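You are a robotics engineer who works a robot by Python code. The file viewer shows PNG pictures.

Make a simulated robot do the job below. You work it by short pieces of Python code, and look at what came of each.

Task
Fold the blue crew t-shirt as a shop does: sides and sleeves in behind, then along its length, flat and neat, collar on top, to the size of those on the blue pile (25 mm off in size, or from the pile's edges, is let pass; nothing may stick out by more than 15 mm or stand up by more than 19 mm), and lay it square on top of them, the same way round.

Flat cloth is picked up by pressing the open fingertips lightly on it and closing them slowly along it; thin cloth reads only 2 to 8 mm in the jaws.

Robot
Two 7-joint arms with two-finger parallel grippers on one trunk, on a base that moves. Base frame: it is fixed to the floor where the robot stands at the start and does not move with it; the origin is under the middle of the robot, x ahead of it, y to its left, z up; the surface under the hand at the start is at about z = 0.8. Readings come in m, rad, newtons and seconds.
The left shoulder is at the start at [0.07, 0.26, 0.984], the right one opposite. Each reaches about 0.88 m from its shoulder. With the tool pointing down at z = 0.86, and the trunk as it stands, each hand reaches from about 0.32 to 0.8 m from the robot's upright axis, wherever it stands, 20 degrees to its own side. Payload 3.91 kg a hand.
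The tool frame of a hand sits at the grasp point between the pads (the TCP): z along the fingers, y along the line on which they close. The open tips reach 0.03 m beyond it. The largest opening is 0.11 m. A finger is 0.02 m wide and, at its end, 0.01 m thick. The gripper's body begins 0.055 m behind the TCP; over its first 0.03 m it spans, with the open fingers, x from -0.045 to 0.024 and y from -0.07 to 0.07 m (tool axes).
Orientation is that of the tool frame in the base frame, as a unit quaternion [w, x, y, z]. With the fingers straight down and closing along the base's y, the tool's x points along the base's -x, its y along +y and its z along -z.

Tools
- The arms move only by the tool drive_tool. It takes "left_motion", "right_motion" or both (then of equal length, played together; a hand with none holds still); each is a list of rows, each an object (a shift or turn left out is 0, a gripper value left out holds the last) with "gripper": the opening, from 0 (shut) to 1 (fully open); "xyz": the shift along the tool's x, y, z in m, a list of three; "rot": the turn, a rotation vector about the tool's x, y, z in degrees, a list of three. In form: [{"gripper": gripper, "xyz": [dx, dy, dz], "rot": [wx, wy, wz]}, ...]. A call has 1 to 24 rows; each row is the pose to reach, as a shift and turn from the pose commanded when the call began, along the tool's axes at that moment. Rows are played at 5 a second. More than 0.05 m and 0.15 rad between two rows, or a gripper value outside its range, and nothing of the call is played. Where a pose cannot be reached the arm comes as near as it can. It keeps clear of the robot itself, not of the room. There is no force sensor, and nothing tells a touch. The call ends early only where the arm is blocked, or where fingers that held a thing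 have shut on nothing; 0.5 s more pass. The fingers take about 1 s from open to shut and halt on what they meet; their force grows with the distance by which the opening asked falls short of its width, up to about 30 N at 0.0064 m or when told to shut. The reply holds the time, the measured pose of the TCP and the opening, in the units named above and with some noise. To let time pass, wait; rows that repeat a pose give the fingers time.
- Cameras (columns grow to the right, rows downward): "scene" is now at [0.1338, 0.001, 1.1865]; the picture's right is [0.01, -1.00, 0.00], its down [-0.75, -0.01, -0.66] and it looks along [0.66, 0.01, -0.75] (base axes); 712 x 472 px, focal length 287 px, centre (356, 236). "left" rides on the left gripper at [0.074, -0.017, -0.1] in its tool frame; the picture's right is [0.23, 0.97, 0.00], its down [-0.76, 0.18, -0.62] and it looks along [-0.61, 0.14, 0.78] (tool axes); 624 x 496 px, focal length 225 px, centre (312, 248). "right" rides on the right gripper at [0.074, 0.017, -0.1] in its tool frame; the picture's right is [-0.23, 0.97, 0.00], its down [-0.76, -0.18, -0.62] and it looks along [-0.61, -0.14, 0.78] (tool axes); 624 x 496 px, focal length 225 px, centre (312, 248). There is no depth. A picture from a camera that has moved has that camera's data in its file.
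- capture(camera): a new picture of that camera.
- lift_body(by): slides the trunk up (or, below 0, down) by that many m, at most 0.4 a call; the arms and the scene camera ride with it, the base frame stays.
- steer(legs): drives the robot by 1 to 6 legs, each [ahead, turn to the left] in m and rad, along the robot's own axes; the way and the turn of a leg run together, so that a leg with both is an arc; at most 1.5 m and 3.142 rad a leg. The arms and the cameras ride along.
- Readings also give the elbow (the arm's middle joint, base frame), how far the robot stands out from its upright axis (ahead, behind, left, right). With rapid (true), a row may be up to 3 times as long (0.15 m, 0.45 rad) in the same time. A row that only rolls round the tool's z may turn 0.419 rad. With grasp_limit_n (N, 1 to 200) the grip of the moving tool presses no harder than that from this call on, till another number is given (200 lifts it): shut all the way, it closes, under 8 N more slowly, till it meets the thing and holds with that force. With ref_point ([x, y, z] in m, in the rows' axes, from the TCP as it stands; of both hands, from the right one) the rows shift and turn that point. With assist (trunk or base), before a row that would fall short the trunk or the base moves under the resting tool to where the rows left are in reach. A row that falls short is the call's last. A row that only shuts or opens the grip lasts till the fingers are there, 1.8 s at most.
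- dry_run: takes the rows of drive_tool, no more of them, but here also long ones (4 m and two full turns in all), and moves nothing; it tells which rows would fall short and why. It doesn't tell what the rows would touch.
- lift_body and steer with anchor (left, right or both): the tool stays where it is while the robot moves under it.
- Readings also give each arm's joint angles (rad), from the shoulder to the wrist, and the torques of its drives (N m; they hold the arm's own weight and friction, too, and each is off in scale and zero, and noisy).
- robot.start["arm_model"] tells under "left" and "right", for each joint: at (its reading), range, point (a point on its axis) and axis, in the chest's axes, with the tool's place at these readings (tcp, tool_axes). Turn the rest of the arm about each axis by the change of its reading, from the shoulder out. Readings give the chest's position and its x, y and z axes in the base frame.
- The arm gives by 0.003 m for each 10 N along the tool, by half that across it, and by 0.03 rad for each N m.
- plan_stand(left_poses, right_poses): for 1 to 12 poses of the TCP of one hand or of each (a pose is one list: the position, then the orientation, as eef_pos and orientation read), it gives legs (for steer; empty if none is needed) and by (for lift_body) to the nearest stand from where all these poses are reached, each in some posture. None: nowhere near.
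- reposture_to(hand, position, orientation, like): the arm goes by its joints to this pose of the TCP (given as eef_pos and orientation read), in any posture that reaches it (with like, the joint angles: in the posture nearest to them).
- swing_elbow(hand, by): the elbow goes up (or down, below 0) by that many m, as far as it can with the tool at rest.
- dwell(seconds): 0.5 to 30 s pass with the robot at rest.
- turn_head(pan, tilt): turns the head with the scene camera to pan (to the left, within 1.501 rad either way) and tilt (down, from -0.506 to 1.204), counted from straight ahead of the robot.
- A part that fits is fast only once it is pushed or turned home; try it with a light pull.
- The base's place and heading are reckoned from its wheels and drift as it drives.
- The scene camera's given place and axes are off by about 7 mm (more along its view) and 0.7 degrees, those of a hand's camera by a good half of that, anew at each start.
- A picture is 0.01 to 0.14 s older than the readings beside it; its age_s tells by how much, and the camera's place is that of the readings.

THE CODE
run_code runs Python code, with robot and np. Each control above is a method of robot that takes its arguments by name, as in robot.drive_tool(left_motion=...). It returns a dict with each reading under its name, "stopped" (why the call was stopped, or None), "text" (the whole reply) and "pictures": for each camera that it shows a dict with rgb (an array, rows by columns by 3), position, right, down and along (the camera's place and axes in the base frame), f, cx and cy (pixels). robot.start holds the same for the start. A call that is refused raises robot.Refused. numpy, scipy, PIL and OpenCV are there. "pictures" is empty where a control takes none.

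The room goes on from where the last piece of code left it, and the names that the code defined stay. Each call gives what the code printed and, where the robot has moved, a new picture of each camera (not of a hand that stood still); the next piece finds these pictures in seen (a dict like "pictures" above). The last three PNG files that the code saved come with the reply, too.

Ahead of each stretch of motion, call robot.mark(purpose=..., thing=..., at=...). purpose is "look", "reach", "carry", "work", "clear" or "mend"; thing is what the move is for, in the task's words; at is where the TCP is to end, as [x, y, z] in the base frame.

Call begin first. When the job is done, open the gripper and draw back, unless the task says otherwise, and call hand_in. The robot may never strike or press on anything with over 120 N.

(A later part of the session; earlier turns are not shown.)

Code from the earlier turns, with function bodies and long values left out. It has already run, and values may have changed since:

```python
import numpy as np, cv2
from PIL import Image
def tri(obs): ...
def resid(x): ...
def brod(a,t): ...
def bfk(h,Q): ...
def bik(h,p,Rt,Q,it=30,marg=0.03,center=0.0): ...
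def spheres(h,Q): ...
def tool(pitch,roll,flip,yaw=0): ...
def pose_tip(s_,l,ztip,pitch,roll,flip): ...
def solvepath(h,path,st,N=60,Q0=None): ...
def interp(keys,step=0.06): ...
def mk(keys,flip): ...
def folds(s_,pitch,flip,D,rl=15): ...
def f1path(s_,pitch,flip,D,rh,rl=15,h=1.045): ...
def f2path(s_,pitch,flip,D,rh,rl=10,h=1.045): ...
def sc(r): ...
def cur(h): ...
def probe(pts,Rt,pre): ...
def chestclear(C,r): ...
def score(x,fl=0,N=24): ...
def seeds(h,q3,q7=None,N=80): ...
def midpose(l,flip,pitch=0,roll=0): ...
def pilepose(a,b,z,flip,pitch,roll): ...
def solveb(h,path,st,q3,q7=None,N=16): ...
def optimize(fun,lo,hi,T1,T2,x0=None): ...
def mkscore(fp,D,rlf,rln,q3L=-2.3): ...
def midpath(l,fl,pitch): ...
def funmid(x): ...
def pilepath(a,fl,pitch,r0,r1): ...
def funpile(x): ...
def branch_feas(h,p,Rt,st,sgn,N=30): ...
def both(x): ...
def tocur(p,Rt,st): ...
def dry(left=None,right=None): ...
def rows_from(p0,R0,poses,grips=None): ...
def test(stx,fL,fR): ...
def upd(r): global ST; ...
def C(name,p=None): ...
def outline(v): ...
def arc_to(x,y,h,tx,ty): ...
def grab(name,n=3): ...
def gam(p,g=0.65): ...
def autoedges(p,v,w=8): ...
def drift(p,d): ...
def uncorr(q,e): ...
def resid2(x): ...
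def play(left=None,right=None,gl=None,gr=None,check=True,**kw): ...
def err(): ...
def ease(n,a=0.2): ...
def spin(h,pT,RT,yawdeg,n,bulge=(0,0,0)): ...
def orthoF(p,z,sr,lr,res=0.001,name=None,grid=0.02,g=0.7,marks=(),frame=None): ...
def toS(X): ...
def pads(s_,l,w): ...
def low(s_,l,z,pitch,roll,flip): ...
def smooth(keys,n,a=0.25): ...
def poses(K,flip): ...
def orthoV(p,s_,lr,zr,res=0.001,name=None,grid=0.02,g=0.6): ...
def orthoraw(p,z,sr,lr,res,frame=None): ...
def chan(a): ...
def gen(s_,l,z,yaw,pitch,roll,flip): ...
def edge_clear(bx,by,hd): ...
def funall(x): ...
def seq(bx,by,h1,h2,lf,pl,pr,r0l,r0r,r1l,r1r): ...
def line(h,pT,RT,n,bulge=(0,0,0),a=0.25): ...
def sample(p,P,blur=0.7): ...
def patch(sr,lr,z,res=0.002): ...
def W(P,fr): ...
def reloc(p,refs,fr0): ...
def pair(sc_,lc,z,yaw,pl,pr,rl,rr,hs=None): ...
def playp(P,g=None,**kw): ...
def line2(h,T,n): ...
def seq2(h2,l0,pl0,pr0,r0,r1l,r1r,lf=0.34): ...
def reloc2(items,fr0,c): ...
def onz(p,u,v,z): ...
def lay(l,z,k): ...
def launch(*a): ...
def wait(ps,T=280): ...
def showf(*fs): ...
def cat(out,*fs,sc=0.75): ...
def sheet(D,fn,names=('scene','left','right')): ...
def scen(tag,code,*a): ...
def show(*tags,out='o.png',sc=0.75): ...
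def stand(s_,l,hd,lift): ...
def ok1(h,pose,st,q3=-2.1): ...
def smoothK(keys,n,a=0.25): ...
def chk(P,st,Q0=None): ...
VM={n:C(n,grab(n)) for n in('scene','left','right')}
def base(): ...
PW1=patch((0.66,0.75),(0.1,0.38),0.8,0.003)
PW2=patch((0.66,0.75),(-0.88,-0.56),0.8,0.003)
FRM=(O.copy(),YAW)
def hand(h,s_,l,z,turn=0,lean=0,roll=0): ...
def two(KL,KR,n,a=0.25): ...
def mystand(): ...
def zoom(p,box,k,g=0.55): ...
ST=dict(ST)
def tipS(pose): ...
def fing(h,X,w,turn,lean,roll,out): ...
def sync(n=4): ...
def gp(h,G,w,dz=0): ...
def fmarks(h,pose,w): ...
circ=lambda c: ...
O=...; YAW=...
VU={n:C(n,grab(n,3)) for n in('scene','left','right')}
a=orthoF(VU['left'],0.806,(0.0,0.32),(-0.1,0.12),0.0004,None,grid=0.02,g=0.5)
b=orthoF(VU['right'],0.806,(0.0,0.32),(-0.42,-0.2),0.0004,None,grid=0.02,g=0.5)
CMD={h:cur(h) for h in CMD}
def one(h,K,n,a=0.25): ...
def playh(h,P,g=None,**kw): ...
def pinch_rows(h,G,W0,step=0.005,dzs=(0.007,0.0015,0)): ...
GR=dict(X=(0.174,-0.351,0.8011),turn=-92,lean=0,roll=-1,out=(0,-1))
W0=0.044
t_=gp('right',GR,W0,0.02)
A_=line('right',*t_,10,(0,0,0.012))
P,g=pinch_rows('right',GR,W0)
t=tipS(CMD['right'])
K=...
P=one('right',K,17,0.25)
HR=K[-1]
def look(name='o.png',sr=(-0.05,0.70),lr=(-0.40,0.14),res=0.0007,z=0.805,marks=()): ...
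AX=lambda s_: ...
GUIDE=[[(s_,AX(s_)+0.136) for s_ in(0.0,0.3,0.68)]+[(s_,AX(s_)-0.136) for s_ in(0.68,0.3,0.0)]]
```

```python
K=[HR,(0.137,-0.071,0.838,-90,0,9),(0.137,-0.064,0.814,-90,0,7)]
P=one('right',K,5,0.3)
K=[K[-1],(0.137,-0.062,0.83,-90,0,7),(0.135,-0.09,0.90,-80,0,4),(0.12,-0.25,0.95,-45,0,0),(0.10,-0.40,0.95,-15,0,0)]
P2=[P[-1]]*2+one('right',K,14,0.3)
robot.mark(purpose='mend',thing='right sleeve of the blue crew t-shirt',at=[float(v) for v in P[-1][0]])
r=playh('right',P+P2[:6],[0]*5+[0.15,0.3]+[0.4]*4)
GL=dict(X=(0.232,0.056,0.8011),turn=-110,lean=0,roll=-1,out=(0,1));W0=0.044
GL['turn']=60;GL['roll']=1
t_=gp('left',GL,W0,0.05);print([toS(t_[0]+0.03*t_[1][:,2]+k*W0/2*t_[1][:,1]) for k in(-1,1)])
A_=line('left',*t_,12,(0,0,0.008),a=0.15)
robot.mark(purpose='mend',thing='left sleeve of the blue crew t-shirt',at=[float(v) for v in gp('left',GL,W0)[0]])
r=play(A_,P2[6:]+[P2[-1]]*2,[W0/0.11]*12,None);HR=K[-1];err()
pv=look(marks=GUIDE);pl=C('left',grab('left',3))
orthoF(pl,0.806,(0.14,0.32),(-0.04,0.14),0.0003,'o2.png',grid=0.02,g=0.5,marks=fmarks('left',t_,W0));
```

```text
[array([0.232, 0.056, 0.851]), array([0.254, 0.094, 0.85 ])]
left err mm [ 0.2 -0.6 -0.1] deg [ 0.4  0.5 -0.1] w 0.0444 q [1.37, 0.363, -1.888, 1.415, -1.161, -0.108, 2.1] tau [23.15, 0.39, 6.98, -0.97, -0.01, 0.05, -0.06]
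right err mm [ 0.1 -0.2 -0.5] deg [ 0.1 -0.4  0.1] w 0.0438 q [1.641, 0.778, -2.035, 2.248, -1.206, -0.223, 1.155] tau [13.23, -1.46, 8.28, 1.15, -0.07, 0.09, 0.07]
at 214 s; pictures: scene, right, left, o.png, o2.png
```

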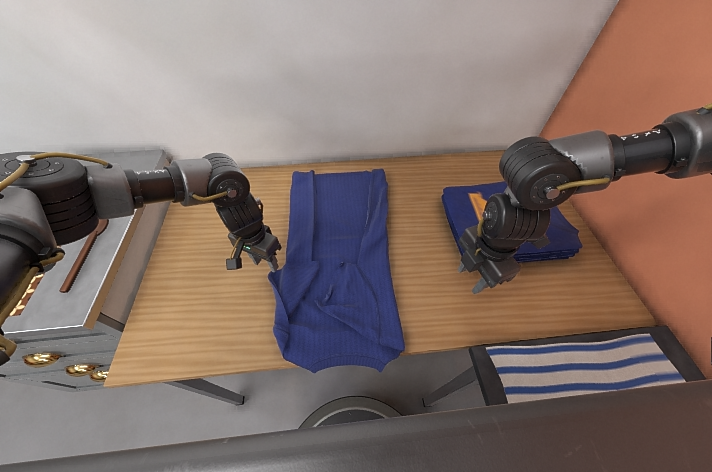

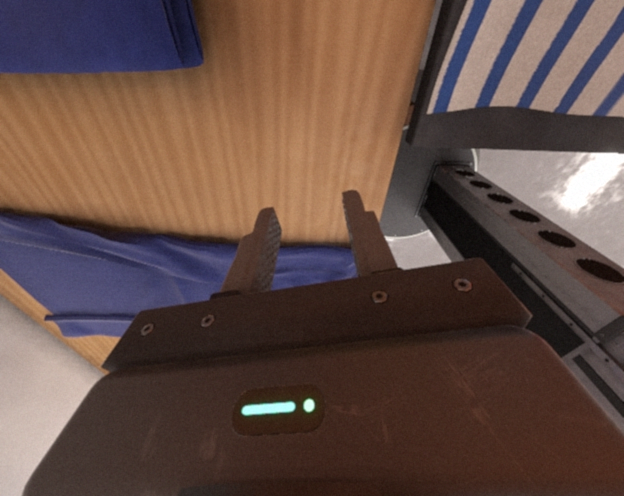

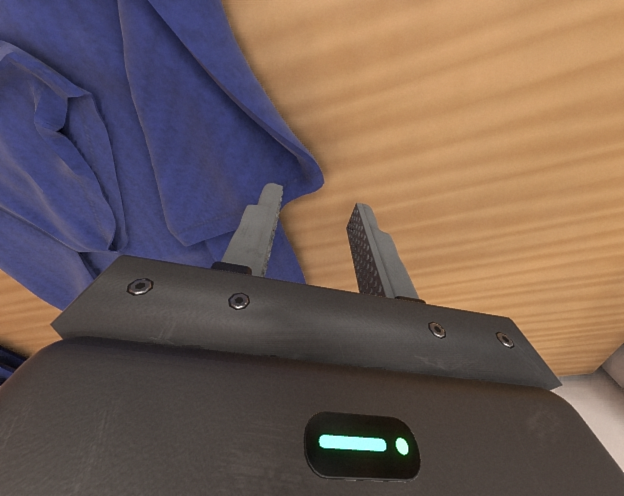

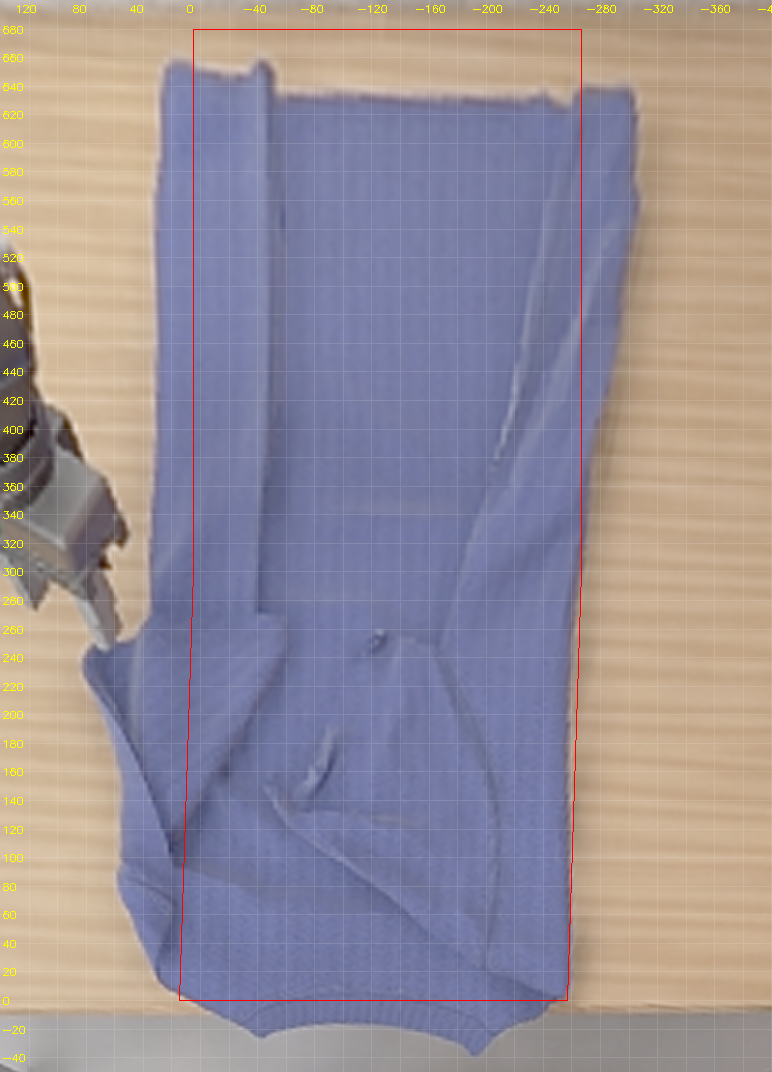

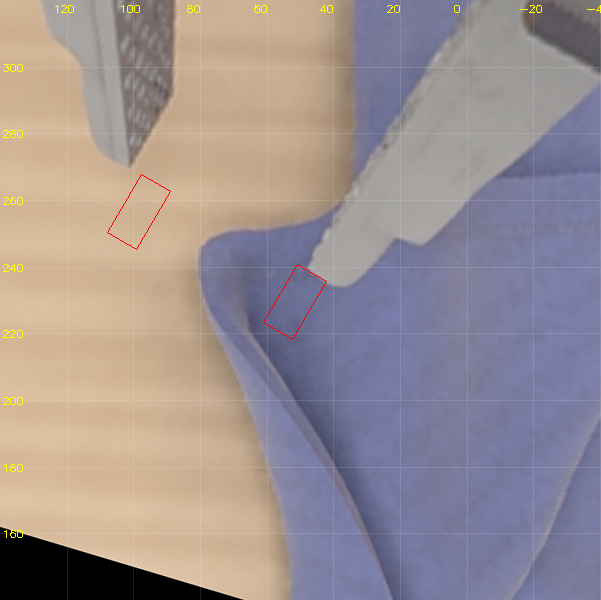

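```python
Image.fromarray(zoom(pl,(0,0,220,300),4,0.5)).save('o2.png')
P,g=pinch_rows('left',GL,W0,dzs=(0.035,0.018,0.007,0.0015,0))
r=playh('left',P,g);err();w=ST['left_grip_width']
if w>0.002:
    t=tipS(CMD['left']);print(t)
    K=[(*t,60,0,1),(0.225,0.055,0.86,63,0,1),(0.19,0.01,0.94,72,0,-1),(0.155,-0.08,0.945,84,0,-3),(0.142,-0.14,0.895,90,0,-5),(0.139,-0.168,0.865,90,0,-6)]
    P=one('left',K,17,0.25)
    robot.mark(purpose='mend',thing='left sleeve of the blue crew t-shirt',at=[float(v) for v in P[-1][0]])
    r=playh('left',P);HL=K[-1];err();pv=look(marks=GUIDE)
```

```text
left err mm [0.4 0.8 1.3] deg [ 0.2 -0.   0.1] w 0.0029 q [1.286, 0.311, -1.925, 1.332, -1.075, -0.148, 2.075] tau [18.76, -0.29, 5.35, 0.26, 0.26, 0.12, 0.04]
right err mm [-0.4 -0.1 -0.4] deg [ 0.1 -0.4  0.1] w 0.0438 q [1.641, 0.778, -2.035, 2.248, -1.206, -0.222, 1.155] tau [14.0, -0.7, 8.45, 1.43, -0.03, 0.11, 0.06]
[0.234 0.059 0.801]
DRY: left hand would fall short: row 10, 11, 12, 13, 14, 15, 16, 17 (row 10: joint 5, 7 at its end (1 is at the shoulder); short by 0.003 m and 0.017 rad; another posture of the arm reaches the last pose; with assist the robot looks for a place from which the rows are in reach)
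left err mm [0.4 0.8 1.3] deg [ 0.2 -0.   0.1] w 0.0029 q [1.286, 0.311, -1.925, 1.332, -1.075, -0.148, 2.075] tau [18.76, -0.29, 5.35, 0.26, 0.26, 0.12, 0.04]
right err mm [-0.4 -0.1 -0.4] deg [ 0.1 -0.4  0.1] w 0.0438 q [1.641, 0.778, -2.035, 2.248, -1.206, -0.222, 1.155] tau [14.0, -0.7, 8.45, 1.43, -0.03, 0.11, 0.06]
at 217 s; pictures: scene, left, o2.png, o.png
```

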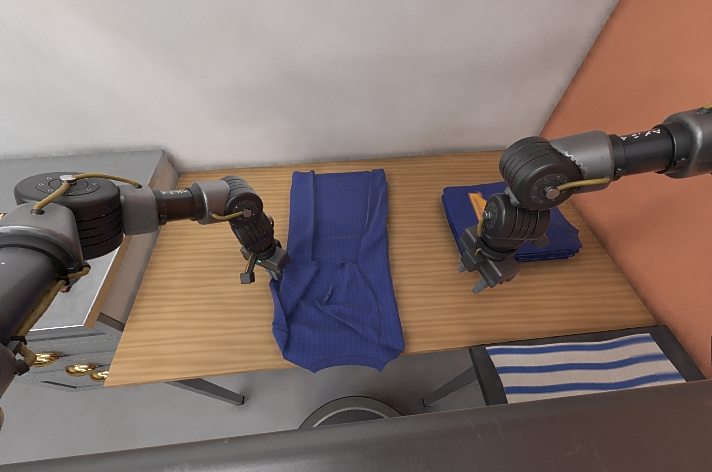

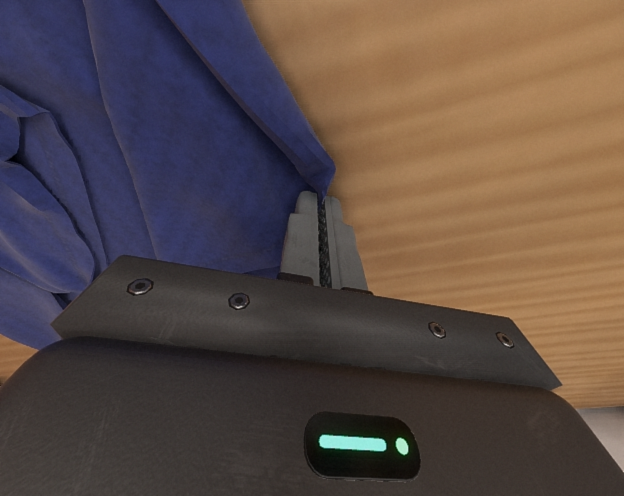

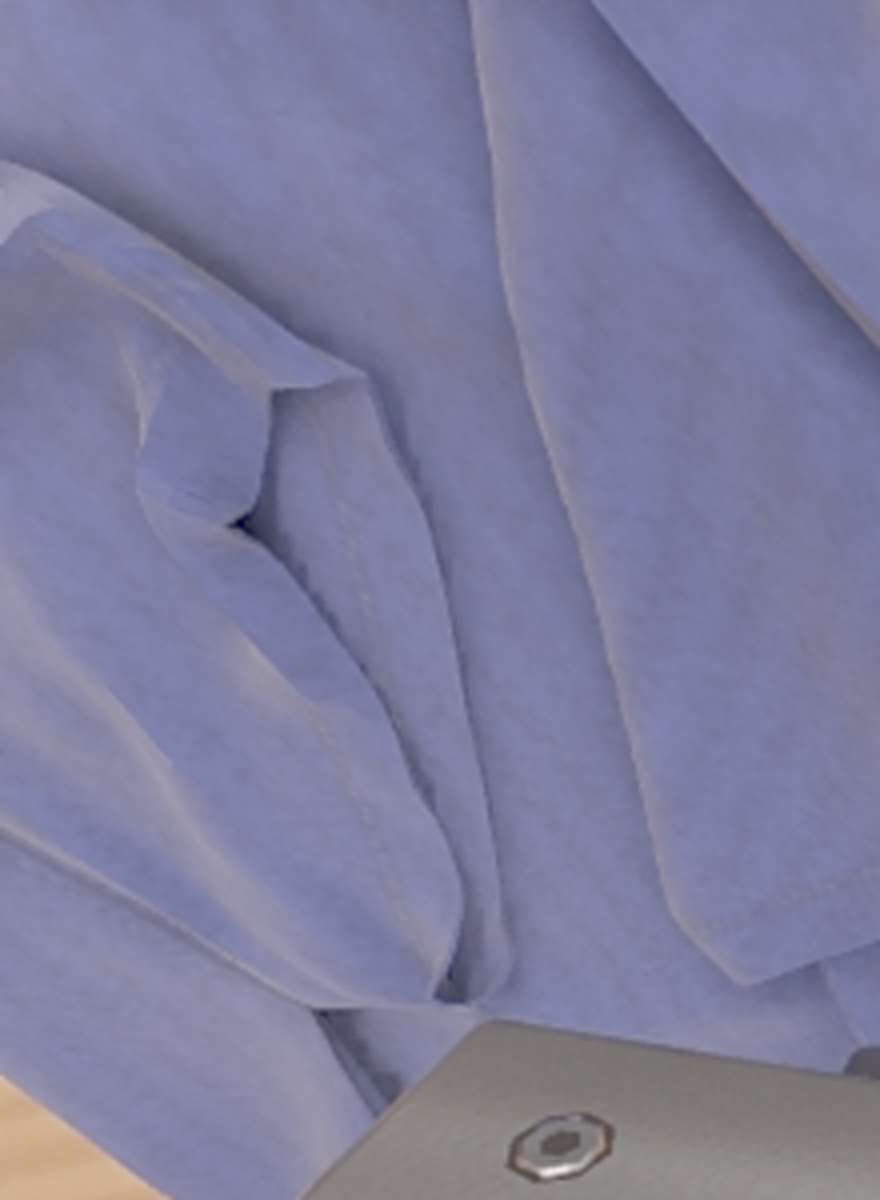

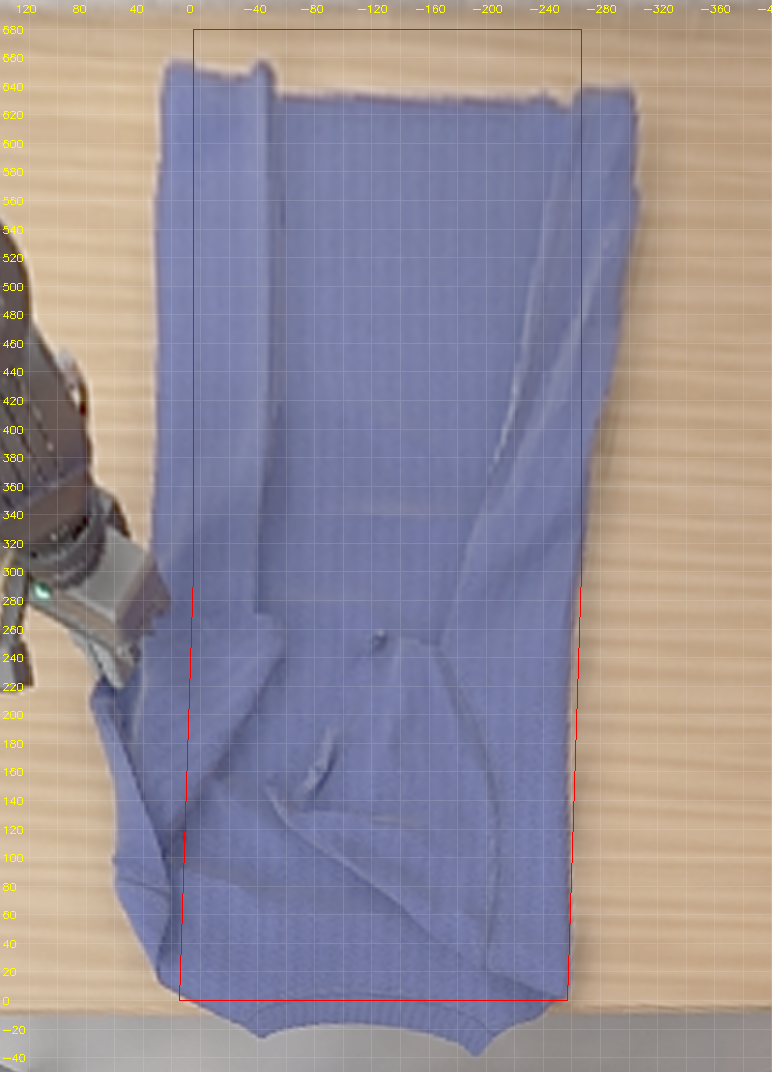

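```python
t=tipS(CMD['left'])
for te in(66,60,52,45):
    K=[(*t,60,0,1),(0.225,0.055,0.86,60,0,1),(0.19,0.01,0.94,60+(te-60)*0.4,0,-1),(0.155,-0.08,0.945,60+(te-60)*0.8,0,-3),(0.142,-0.14,0.895,te,0,-4),(0.139,-0.168,0.865,te,0,-5)]
    P=one('left',K,17,0.25);tx=dry(P+[hand('left',0.139,-0.195,0.815,te,0,-4)]);print(te,tx[:120])
    if 'every row' in tx:break
if 'every row' in tx:
    r=playh('left',P);HL=K[-1];err();pv=look(marks=GUIDE)
```

```text
66 every row is in reach
left err mm [-0.2 -0.7 -1.8] deg [ 0.4  0.5 -0.3] w 0.0029 q [1.421, -0.284, -2.025, 1.354, -1.229, -0.077, 2.81] tau [19.1, -2.69, 6.13, -2.18, -0.2, -0.13, -0.01]
right err mm [-0.4  0.  -0.3] deg [ 0.2 -0.3  0.1] w 0.0438 q [1.641, 0.778, -2.03, 2.251, -1.211, -0.22, 1.161] tau [12.92, -0.85, 8.35, 1.29, -0.01, 0.03, -0.05]
at 221 s; pictures: scene, left, o.png
```

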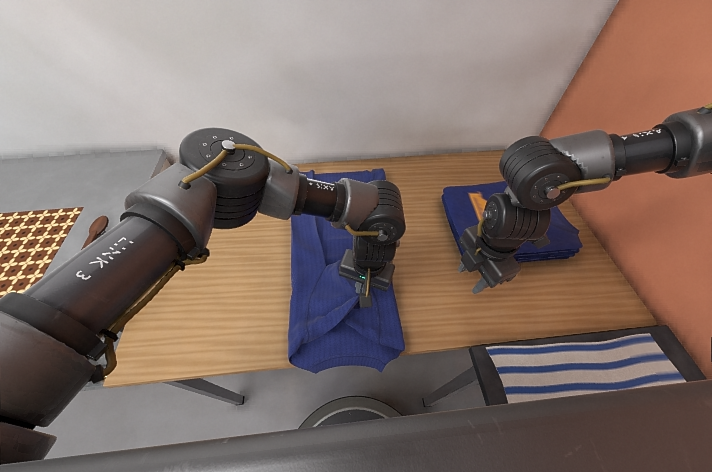

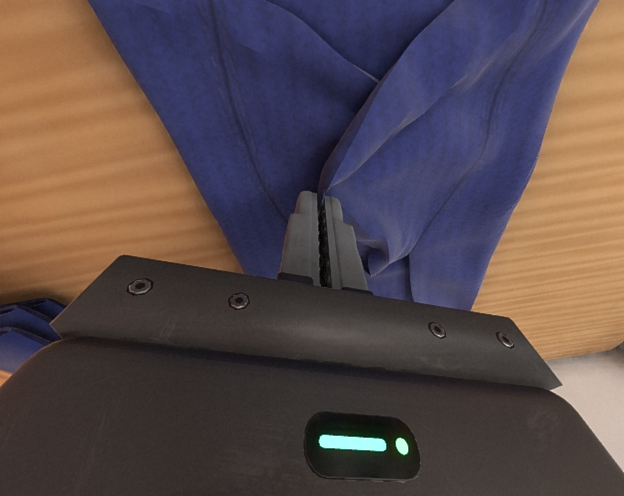

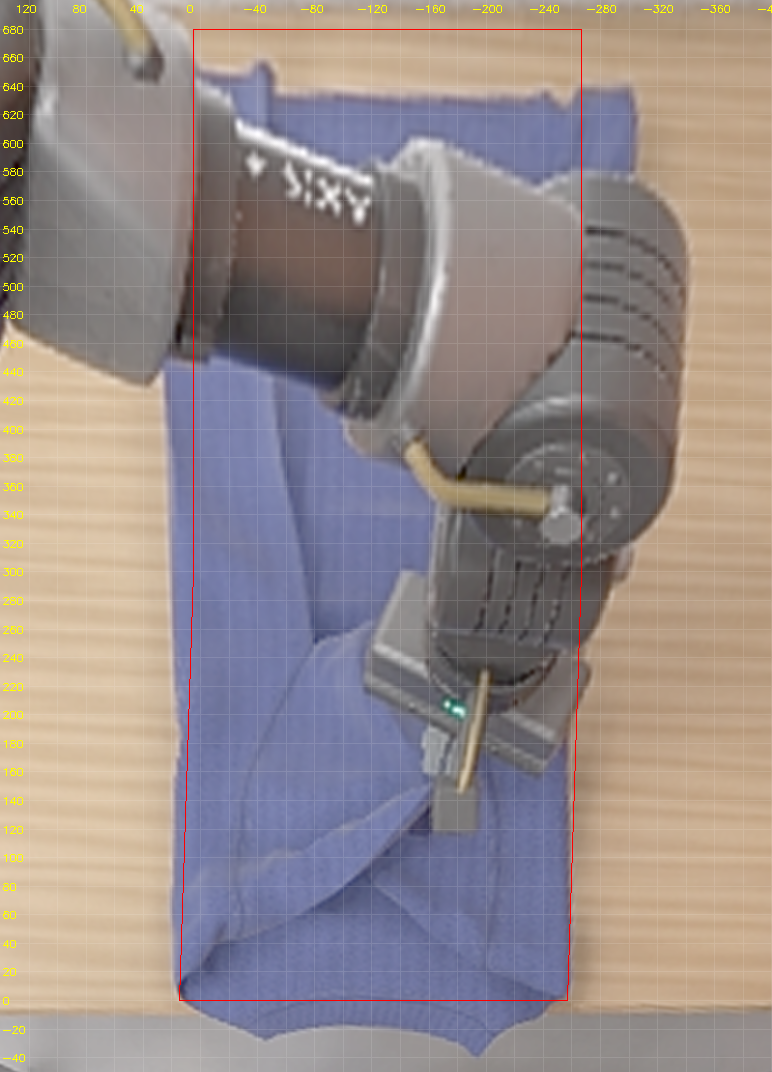

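```python
K=[HL,(0.134,-0.185,0.842,66,0,-4),(0.131,-0.196,0.819,66,0,-4)]
P=one('left',K,5,0.3)
K=[K[-1],(0.131,-0.198,0.835,66,0,-4),(0.14,-0.17,0.905,60,0,-3),(0.15,-0.02,0.95,40,0,0),(0.15,0.12,0.95,20,0,0)]
P2=[P[-1]]*2+one('left',K,14,0.3)
robot.mark(purpose='mend',thing='left sleeve of the blue crew t-shirt',at=[float(v) for v in P[-1][0]])
r=playh('left',P+P2,[0]*5+[0.15,0.3]+[0.4]*14);HL=K[-1];err();pv=look(marks=GUIDE)
VV={n:C(n,grab(n,3)) for n in('scene','left','right')}
Image.fromarray(zoom(VV['scene'],(275,160,420,380),5,0.45)).save('o2.png')
```

```text
left err mm [-0.3  0.1 -0.2] deg [ 0.1  0.1 -0. ] w 0.0441 q [1.648, 0.571, -2.016, 2.053, -1.183, -0.122, 1.791] tau [20.9, -1.81, 6.12, -1.63, -0.16, 0.07, -0.09]
right err mm [-0.6  0.4 -0.2] deg [ 0.1 -0.4  0.1] w 0.0438 q [1.639, 0.778, -2.032, 2.25, -1.21, -0.222, 1.159] tau [13.38, -1.18, 8.38, 1.38, -0.11, 0.07, 0.1]
at 226 s; pictures: scene, left, o.png, o2.png
```

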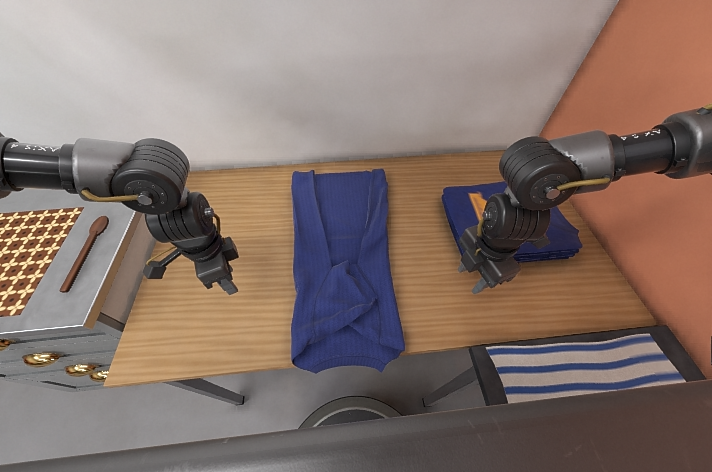

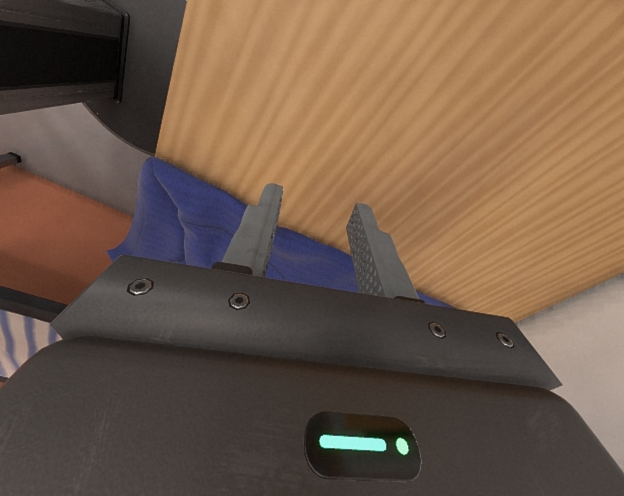

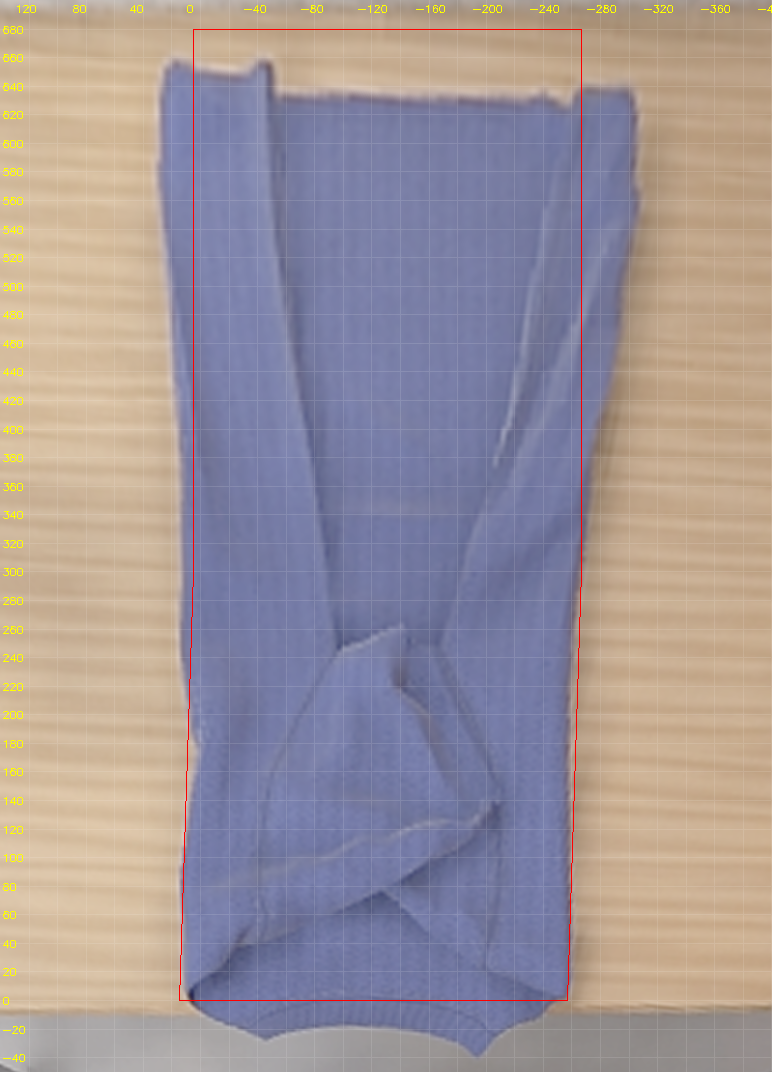

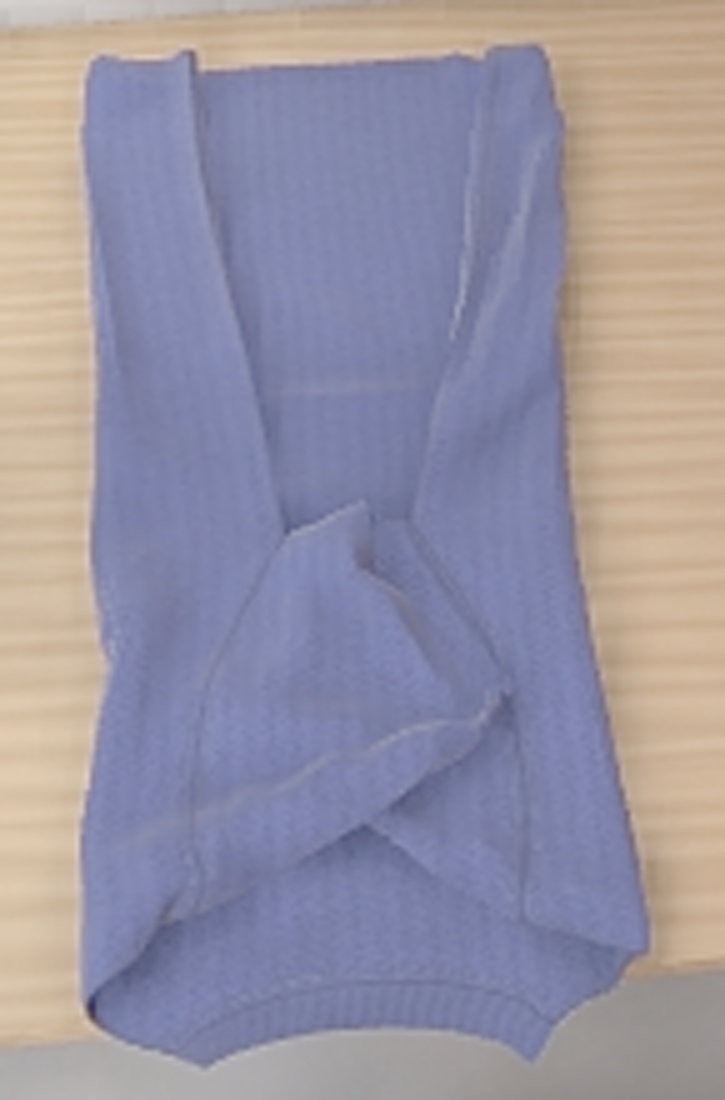

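```python
robot.mark(purpose='mend',thing='hem of the blue crew t-shirt',at=[float(v) for v in hand('left',0.62,0.0,0.875,10,15,-15)[0]])
r=upd(robot.steer(legs=[[0.235,0]]));print(r['stopped'],toS(base()));CMD={h:cur(h) for h in CMD}
p=C('scene',grab('scene',3))
O,YAW=reloc2([(p,P_,VM['scene'],FRM) for P_ in(patch((0.2,0.49),(-0.82,-0.62),0.853,0.003),PW1,PW2)],(O,YAW),base());print(O,YAW,toS(base()))
tl,tr=hand('left',0.62,0.0,0.875,10,15,-15),hand('right',0.61,-0.29,0.875,10,15,-15)
L_,R_=line('left',*tl,12,(0,0,0.01)),line('right',*tr,12,(0,0,0.01))
r=play(L_,R_);err()
VW={n:C(n,grab(n,4)) for n in('scene','left','right')}
a=orthoF(VW['left'],0.805,(0.50,0.71),(-0.16,0.08),0.00038,None,grid=0.02,g=0.5);b=orthoF(VW['right'],0.805,(0.50,0.71),(-0.36,-0.12),0.00038,None,grid=0.02,g=0.5)
Image.fromarray(np.hstack([a,b])).save('o.png')
```

```text
None [-0.06  -0.111  0.   ]
[ 0.972  0.183 -0.089]
[-3.201  2.158 -1.063]
[ 0.367 -0.035  0.   ] 4.29506884273267 [-0.057 -0.113  0.   ]
left err mm [ 2.3  0.1 -1.2] deg [-0.   0.1  0.1] w 0.0441 q [1.426, 0.22, -2.007, 1.089, -0.738, -0.026, 1.073] tau [24.95, -1.1, 5.88, -2.47, 0.53, -0.12, -0.14]
right err mm [ 2.2  0.2 -1.9] deg [0.1 0.2 0.1] w 0.0438 q [1.379, 0.398, -1.874, 1.182, -0.792, -0.084, 0.923] tau [19.53, -0.34, 9.63, -0.21, 0.57, 0.08, 0.08]
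at 231 s; pictures: scene, right, left, o.png
```

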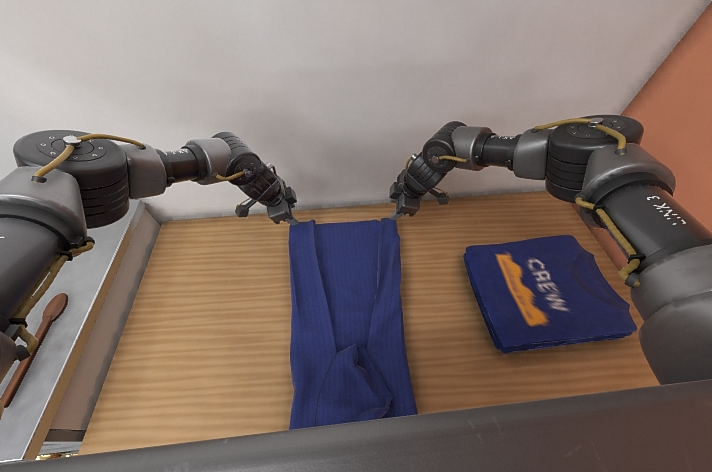

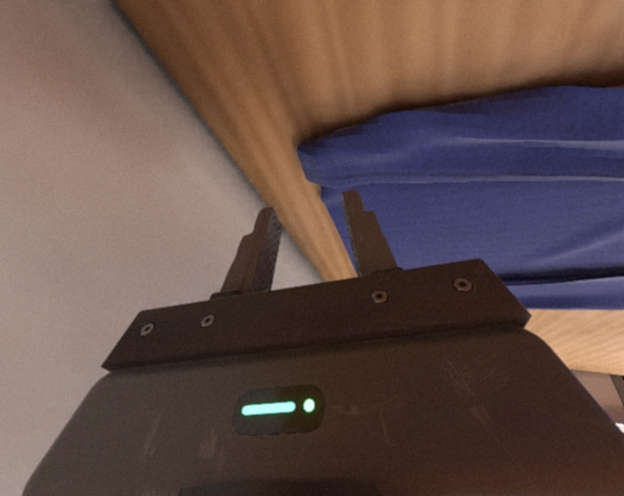

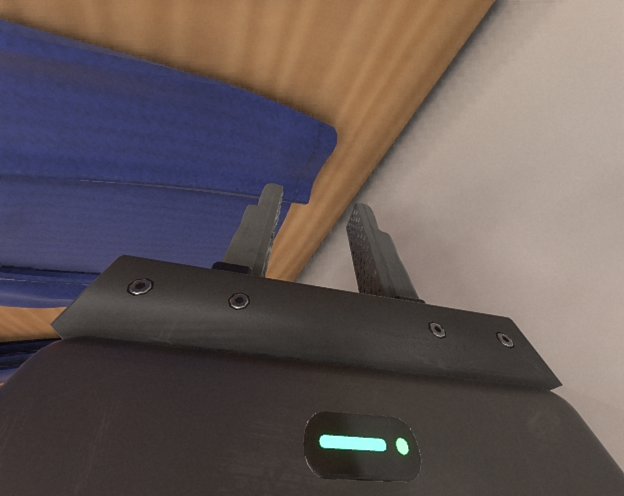

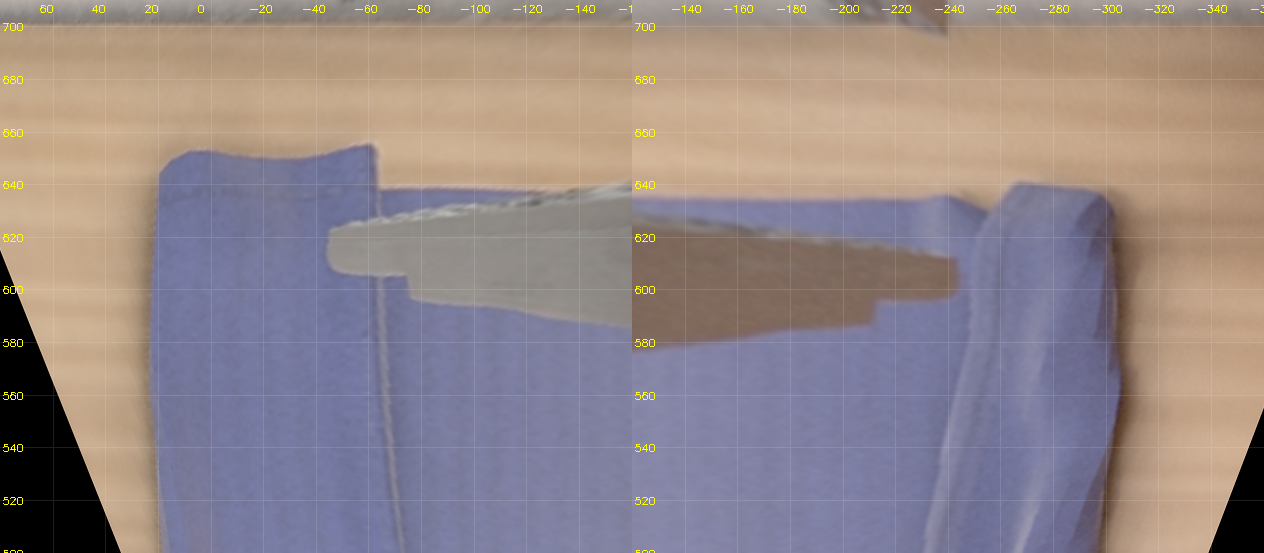

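```python
Image.fromarray(np.vstack([zoom(VW['right'],(280,70,620,240),3.8,0.45),zoom(VW['left'],(20,80,360,330),3.8,0.45)])).save('o.png')
Image.fromarray(zoom(VW['scene'],(280,205,420,300),9,0.45)).save('o2.png')
```

```text
at 231 s; pictures: o.png, o2.png
```

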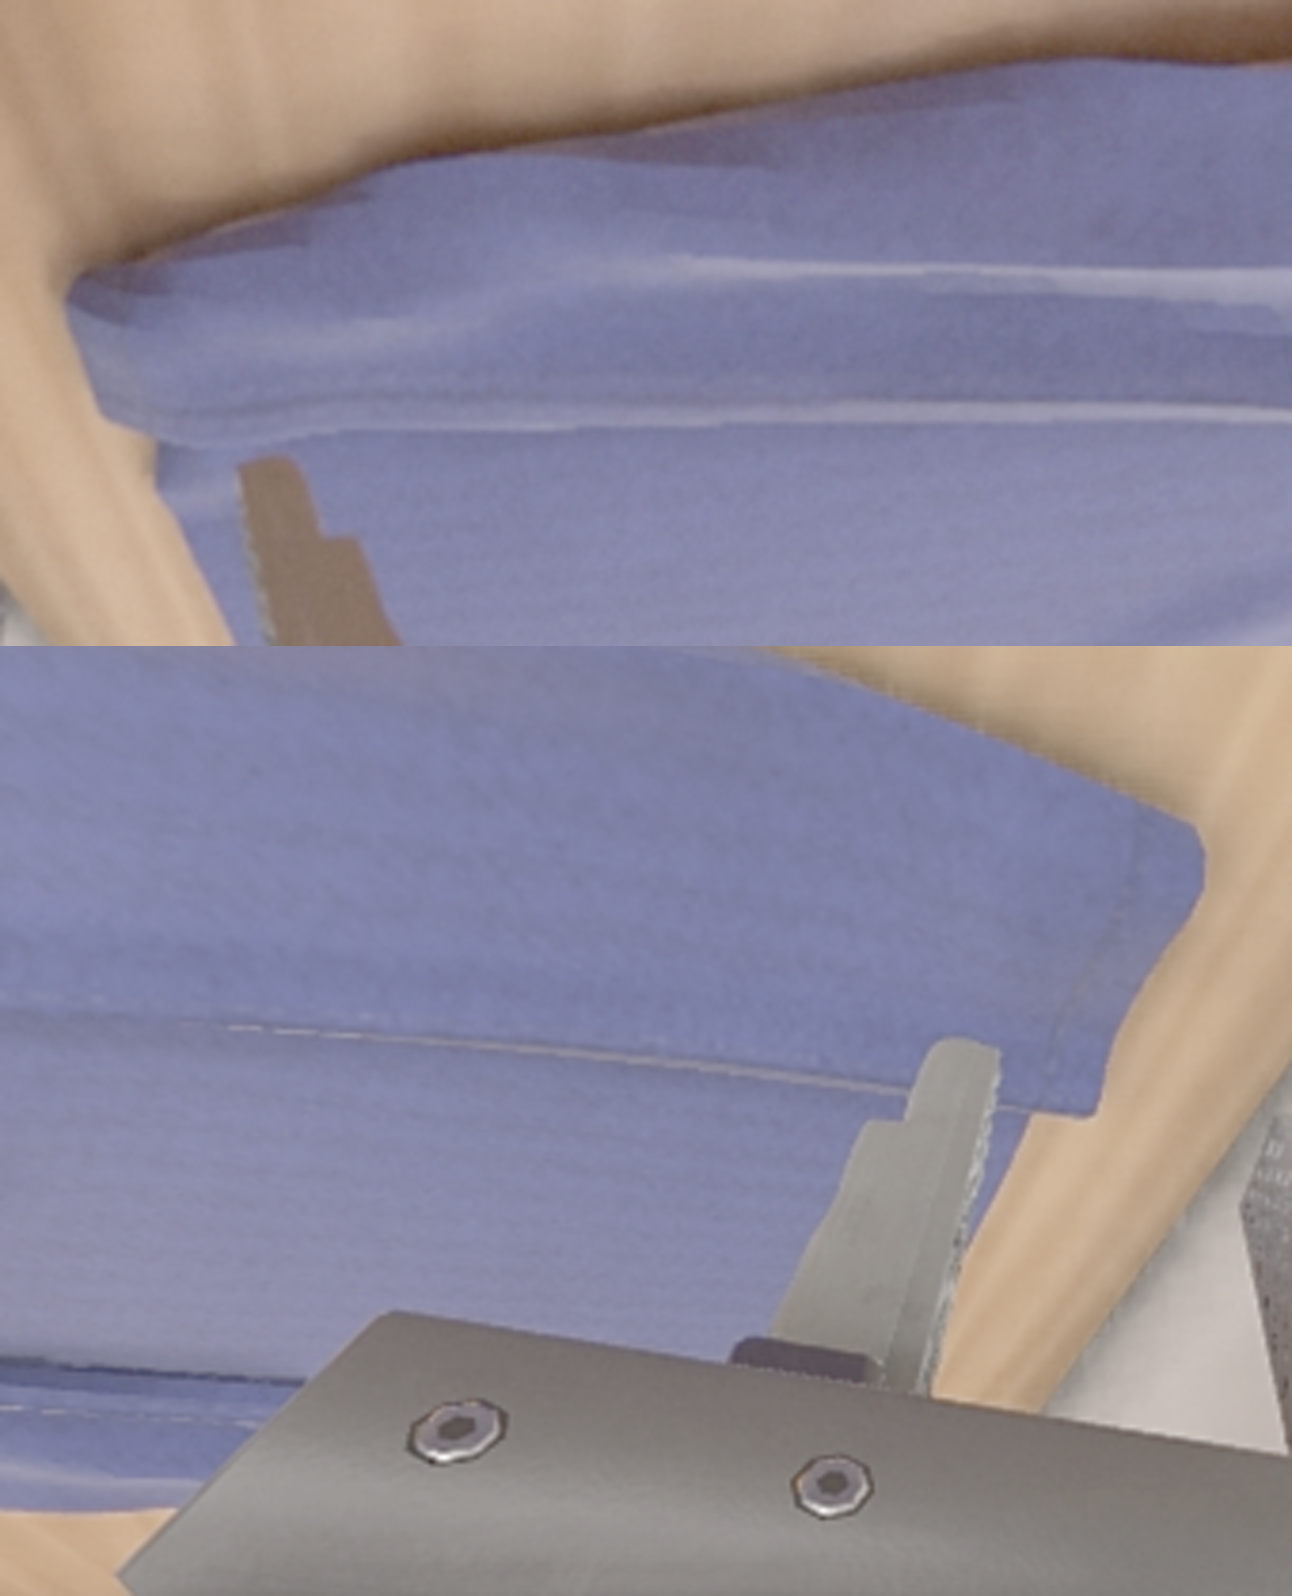

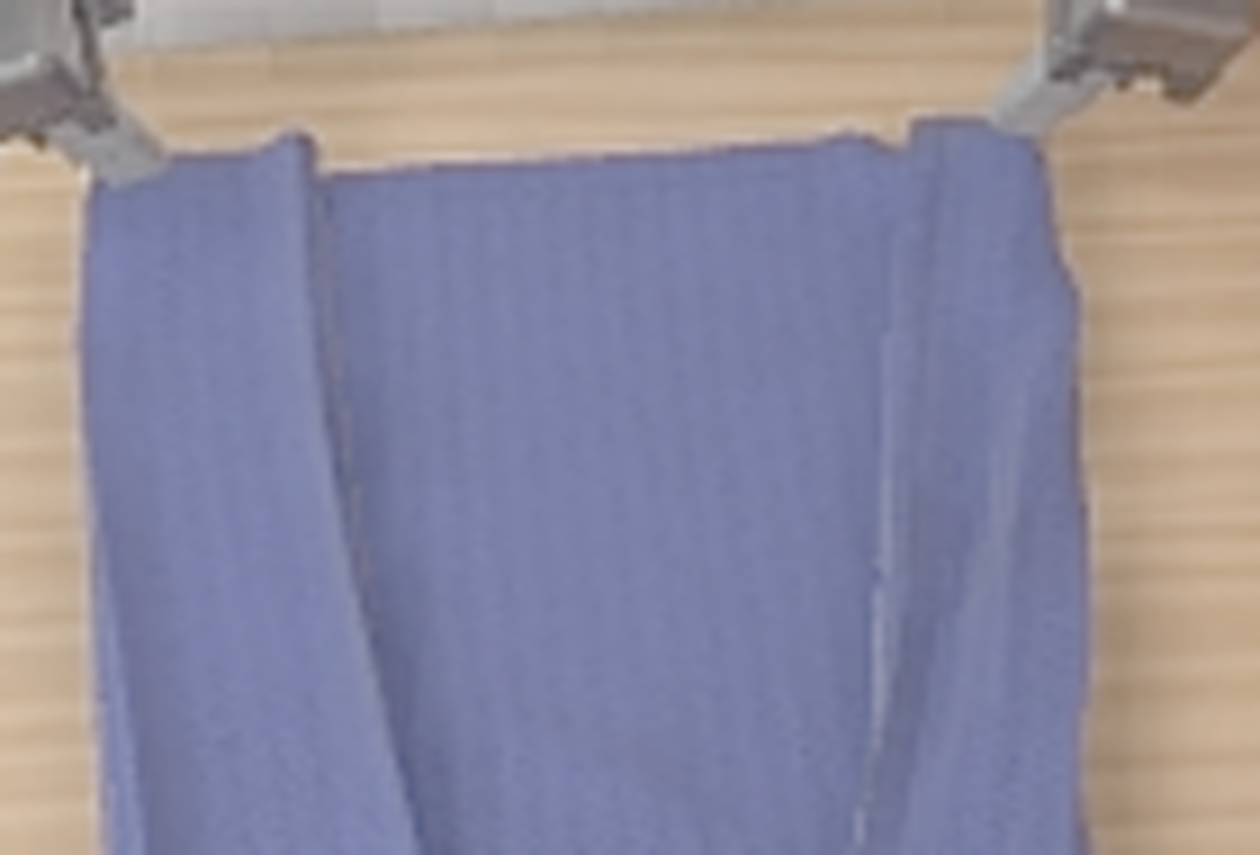

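```python
CMD={h:cur(h) for h in CMD}
GL=dict(X=(0.612,-0.001,0.8033),turn=88,lean=18,roll=3,out=(0,1));GR=dict(X=(0.597,-0.283,0.8035),turn=88,lean=18,roll=3,out=(0,-1));W0=0.040
tl,tr=gp('left',GL,W0,0.03),gp('right',GR,W0,0.03)
for t_ in(tl,tr):print([toS(t_[0]+0.03*t_[1][:,2]+k*W0/2*t_[1][:,1]) for k in(-1,1)])
AL,AR=line('left',*tl,12,(0,0,0.005),a=0.12),line('right',*tr,12,(0,0,0.005),a=0.12)
PL,g=pinch_rows('left',GL,W0,dzs=(0.017,0.007,0.0015,0));PR,_=pinch_rows('right',GR,W0,dzs=(0.017,0.007,0.0015,0));g=[W0/0.11]*12+g
robot.mark(purpose='mend',thing='hem of the blue crew t-shirt',at=[float(v) for v in PL[-1][0]])
r=play(AL+PL,AR+PR,g,g);err()
if r is not None and min(ST['left_grip_width'],ST['right_grip_width'])>0.002:
    tL,tR=tipS(CMD['left']),tipS(CMD['right']);print(tL,tR)
    KL=[(tL[0],tL[1],0.8033,88,18,3),(tL[0],tL[1]+0.002,0.83,88,22,2),(tL[0],tL[1]+0.003,0.862,88,28,0)];KR=[(tR[0],tR[1],0.8035,88,18,3),(tR[0],tR[1]-0.002,0.83,88,22,2),(tR[0],tR[1]-0.003,0.862,88,28,0)]
    P=two(KL,KR,6,0.3);robot.mark(purpose='mend',thing='hem of the blue crew t-shirt',at=[float(v) for v in P[-1][0][0]])
    r=playp(P);HL,HR=KL[-1],KR[-1];err()
VX={n:C(n,grab(n,3)) for n in('scene','left','right')}
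Image.fromarray(zoom(VX['scene'],(275,190,425,300),8,0.45)).save('o2.png')
```

```text
[array([ 0.612, -0.001,  0.836]), array([0.613, 0.039, 0.834])]
[array([ 0.598, -0.323,  0.834]), array([ 0.597, -0.283,  0.837])]
left err mm [-0.4  0.7  0.9] deg [-0.   0.2  0. ] w 0.0049 q [1.173, 0.134, -1.656, 0.836, -0.908, -0.335, 2.149] tau [21.75, -2.02, 5.36, -0.71, 0.28, 0.06, -0.12]
right err mm [ 0.5 -0.2  1.4] deg [-0.   0.1 -0.1] w 0.0046 q [1.141, 0.309, -1.583, 1.021, -0.922, -0.4, 2.112] tau [17.45, -0.26, 8.23, 1.49, 0.32, 0.1, 0.08]
[0.612 0.002 0.806] [ 0.597 -0.286  0.806]
left err mm [-0.2 -0.4 -0.5] deg [-0.1  0.1 -0.2] w 0.0043 q [1.234, 0.255, -1.66, 1.216, -0.93, -0.606, 2.321] tau [23.45, -0.98, 6.65, -0.37, 0.5, -0.43, -0.09]
right err mm [-0.3  0.1 -0.4] deg [-0.1 -0.1 -0.1] w 0.0032 q [1.175, 0.421, -1.56, 1.36, -0.944, -0.667, 2.244] tau [17.72, 1.63, 10.3, 2.22, 0.59, -0.29, 0.05]
at 238 s; pictures: scene, right, left, o2.png
```

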